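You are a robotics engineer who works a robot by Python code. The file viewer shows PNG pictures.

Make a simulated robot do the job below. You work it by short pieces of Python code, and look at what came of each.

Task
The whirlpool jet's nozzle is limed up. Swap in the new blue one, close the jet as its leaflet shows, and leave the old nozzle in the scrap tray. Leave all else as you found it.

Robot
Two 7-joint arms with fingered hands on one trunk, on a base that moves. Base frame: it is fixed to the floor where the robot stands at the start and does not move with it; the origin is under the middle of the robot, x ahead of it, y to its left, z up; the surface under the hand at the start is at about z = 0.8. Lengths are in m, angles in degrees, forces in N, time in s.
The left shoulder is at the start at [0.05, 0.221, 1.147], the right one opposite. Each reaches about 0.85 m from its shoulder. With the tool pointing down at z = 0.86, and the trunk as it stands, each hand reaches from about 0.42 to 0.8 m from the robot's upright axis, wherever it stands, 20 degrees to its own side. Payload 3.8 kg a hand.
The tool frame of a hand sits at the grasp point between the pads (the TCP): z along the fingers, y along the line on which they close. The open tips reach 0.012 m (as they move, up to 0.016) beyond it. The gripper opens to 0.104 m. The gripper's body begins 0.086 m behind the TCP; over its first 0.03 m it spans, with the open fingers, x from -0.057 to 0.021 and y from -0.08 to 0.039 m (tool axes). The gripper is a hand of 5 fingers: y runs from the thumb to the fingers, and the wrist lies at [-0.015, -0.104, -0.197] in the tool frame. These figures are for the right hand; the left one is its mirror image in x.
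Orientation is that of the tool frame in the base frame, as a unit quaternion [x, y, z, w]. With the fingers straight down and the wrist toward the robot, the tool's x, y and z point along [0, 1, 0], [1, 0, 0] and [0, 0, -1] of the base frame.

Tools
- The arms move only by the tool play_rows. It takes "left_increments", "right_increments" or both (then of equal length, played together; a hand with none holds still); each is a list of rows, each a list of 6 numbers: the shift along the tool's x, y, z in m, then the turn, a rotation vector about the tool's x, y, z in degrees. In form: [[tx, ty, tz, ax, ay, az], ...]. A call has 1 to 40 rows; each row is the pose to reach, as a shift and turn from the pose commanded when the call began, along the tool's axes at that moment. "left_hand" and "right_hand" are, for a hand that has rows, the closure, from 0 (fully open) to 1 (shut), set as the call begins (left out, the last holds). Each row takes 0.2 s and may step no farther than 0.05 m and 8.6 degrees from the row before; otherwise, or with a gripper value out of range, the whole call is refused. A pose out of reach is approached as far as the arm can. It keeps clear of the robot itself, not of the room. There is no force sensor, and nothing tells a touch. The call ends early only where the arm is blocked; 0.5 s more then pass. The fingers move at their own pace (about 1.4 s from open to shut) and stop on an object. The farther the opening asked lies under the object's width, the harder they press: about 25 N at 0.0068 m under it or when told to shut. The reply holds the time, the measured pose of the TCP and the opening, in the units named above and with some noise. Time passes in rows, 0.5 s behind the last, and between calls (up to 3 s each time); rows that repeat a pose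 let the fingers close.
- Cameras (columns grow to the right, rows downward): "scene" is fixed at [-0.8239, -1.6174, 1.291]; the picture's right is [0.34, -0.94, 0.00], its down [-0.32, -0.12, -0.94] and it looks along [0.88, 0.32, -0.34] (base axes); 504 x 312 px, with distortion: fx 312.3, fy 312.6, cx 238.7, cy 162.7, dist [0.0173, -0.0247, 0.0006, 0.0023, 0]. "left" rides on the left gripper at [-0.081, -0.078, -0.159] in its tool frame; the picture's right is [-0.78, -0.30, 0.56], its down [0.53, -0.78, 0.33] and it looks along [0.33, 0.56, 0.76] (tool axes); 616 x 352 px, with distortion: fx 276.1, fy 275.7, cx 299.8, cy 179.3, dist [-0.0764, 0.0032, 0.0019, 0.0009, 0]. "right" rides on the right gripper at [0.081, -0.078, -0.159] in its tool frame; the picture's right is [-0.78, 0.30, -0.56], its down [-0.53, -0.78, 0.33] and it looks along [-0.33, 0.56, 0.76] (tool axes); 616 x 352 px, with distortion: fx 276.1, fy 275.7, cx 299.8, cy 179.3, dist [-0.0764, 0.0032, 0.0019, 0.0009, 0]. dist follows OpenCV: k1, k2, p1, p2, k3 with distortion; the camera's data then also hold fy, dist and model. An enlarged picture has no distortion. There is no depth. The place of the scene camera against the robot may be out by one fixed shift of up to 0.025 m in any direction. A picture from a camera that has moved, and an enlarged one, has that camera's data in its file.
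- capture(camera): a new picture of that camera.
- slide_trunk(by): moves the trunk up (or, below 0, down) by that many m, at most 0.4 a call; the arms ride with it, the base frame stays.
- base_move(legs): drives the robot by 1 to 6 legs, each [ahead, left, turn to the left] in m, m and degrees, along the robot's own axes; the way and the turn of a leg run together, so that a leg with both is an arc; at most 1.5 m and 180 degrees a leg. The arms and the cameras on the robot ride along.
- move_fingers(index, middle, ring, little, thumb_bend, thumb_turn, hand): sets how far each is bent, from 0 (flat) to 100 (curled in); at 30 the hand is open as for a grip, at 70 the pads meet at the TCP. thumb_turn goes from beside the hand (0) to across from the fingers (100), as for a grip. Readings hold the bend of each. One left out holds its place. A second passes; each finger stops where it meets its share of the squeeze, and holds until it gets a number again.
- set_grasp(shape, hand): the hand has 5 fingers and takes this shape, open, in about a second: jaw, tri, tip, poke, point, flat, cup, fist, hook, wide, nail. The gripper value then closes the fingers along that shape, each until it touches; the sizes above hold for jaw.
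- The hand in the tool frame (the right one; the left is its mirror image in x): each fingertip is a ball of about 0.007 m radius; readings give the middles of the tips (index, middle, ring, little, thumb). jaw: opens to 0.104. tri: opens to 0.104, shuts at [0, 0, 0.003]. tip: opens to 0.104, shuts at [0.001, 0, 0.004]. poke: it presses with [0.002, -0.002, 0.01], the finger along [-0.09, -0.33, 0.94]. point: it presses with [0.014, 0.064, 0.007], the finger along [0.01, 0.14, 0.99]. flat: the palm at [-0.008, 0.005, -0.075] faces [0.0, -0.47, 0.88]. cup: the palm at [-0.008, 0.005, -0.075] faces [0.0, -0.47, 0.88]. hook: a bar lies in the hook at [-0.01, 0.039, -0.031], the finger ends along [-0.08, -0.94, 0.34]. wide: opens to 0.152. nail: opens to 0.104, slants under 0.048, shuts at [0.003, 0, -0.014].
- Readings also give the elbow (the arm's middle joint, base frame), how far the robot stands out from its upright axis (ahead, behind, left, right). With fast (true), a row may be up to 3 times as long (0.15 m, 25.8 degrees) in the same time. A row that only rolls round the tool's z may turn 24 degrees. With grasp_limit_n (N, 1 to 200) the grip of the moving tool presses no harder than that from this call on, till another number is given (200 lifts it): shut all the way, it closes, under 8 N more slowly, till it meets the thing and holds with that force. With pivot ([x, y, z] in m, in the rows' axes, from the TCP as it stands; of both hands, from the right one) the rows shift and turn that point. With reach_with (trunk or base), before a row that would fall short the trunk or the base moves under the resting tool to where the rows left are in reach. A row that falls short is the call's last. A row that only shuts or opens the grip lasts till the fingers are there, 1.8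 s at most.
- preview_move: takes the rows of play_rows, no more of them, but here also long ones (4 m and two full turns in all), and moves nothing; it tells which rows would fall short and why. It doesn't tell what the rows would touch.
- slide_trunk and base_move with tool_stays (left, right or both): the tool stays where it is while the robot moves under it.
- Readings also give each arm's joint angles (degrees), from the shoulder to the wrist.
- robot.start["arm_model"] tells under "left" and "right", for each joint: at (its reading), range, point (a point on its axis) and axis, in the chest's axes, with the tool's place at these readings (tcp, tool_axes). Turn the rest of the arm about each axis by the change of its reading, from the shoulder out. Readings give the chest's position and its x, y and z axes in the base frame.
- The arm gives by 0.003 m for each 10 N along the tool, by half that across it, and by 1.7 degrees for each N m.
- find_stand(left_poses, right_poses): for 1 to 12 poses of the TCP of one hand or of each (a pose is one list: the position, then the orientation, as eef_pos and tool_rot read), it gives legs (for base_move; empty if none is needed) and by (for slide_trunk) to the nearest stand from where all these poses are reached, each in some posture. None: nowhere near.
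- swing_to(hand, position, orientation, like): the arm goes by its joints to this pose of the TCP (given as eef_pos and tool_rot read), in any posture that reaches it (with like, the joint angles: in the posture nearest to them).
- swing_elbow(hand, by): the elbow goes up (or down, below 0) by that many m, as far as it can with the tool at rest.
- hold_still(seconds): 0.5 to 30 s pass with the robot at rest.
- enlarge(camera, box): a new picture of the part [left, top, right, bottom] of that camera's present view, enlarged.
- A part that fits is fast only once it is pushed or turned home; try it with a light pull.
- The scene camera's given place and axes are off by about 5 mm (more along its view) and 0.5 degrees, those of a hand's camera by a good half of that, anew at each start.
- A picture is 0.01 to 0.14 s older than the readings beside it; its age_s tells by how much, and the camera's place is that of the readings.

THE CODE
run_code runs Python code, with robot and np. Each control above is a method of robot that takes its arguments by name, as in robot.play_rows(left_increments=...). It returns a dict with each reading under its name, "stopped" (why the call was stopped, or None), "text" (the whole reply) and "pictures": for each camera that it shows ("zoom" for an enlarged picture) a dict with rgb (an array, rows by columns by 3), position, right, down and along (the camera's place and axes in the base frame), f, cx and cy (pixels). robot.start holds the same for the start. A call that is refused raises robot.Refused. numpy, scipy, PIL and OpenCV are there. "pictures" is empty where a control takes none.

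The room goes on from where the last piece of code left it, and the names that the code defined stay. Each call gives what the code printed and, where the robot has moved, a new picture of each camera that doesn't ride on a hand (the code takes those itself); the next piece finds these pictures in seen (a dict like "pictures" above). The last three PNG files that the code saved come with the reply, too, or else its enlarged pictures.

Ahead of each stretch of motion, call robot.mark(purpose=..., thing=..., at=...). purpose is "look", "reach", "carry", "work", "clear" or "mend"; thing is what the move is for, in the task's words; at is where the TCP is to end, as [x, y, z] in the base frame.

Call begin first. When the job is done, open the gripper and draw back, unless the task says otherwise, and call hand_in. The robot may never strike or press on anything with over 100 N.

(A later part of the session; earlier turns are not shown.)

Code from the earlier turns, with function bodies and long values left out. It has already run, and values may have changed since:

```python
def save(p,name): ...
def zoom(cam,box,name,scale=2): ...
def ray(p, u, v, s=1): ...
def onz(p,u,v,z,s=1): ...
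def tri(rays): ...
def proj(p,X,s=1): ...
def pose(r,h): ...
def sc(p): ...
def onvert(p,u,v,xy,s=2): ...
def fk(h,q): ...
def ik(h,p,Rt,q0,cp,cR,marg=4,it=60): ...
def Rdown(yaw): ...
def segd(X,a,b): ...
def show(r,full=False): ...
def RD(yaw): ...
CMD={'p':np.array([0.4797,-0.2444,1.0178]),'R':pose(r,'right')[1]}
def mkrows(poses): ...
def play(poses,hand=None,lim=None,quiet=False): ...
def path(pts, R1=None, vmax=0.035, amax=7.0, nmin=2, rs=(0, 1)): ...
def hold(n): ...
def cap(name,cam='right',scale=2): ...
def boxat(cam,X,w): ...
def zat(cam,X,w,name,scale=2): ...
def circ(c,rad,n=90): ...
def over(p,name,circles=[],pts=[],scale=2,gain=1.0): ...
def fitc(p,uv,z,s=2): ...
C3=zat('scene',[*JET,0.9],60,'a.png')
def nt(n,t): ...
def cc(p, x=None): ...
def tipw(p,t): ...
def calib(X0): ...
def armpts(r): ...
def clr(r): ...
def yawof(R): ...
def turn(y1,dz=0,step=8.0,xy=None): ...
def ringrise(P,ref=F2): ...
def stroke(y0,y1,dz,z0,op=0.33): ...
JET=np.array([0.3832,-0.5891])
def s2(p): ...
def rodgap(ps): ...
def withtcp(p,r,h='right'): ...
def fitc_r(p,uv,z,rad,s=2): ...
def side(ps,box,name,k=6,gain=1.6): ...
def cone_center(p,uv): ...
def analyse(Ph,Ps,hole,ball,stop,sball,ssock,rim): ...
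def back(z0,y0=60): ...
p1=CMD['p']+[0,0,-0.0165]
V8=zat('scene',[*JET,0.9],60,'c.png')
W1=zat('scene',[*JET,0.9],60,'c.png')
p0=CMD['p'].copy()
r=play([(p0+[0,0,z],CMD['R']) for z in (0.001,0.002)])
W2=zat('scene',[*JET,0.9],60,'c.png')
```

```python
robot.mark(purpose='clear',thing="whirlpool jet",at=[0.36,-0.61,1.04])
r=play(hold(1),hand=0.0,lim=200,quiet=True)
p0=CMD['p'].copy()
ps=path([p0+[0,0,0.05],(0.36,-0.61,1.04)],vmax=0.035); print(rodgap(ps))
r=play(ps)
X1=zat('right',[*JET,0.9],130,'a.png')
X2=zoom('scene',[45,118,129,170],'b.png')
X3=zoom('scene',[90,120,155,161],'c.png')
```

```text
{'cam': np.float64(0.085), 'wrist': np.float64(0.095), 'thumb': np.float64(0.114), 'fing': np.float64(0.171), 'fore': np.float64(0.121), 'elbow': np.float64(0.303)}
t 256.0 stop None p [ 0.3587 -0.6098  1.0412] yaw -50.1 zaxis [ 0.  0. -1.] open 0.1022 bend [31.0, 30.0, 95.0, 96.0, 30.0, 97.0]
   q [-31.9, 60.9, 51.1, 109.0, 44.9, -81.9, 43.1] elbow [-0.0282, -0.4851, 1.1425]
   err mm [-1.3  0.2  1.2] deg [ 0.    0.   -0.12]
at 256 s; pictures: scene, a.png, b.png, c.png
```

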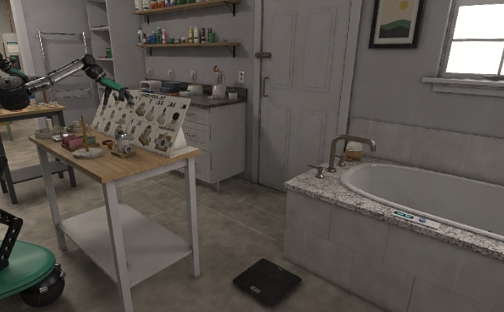

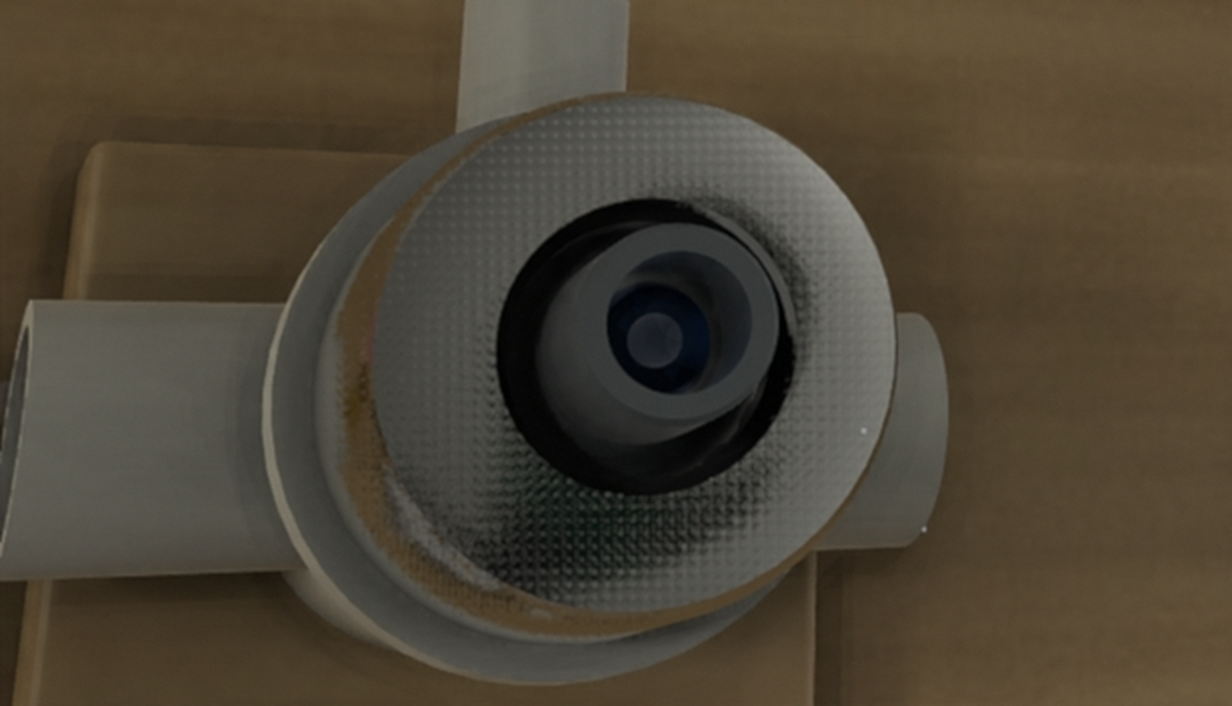

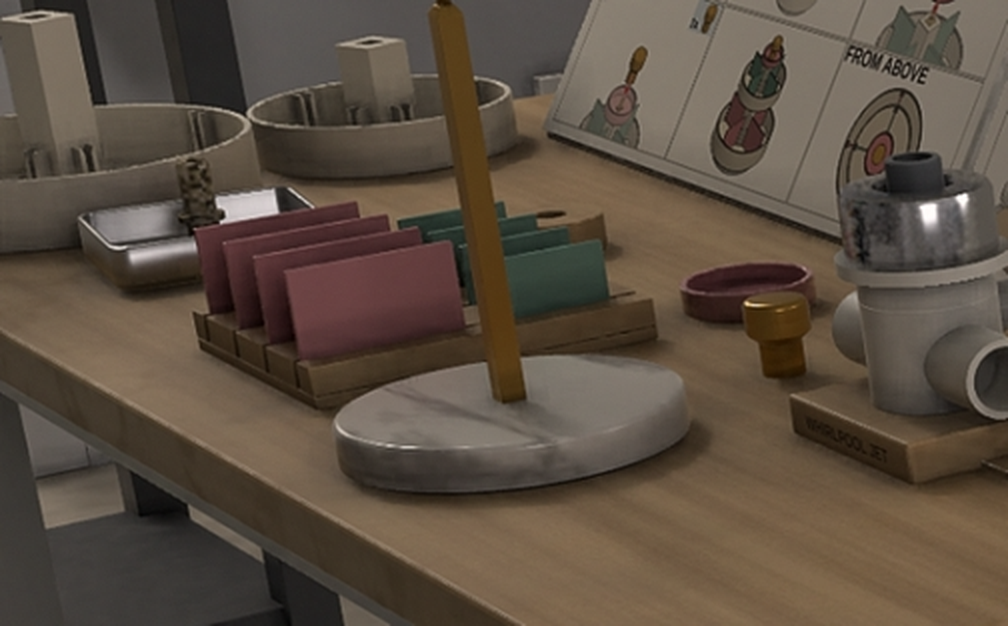

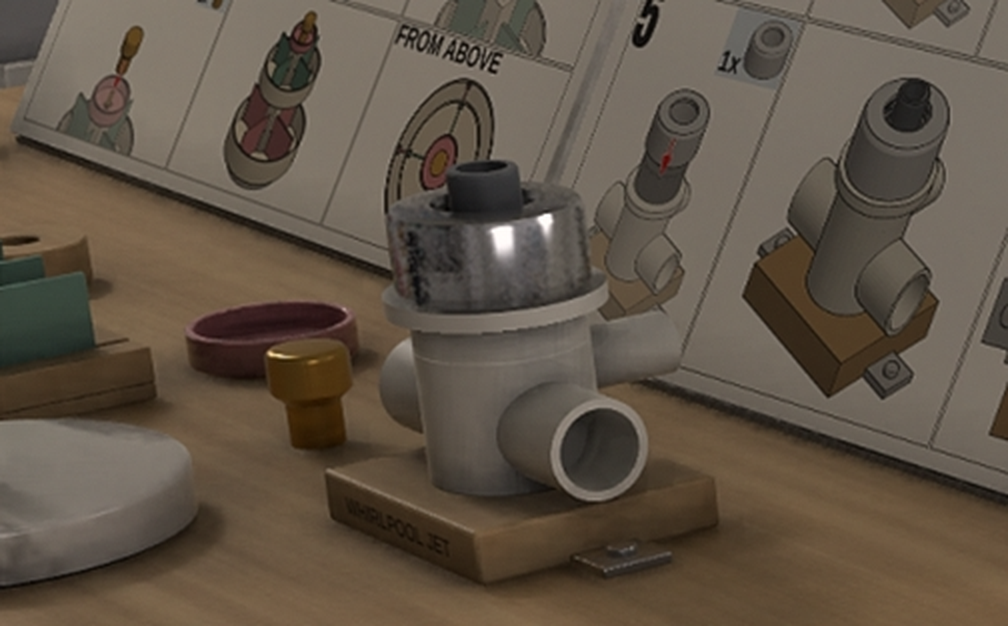

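Request:
hand_in()

```text
Handed in.
```

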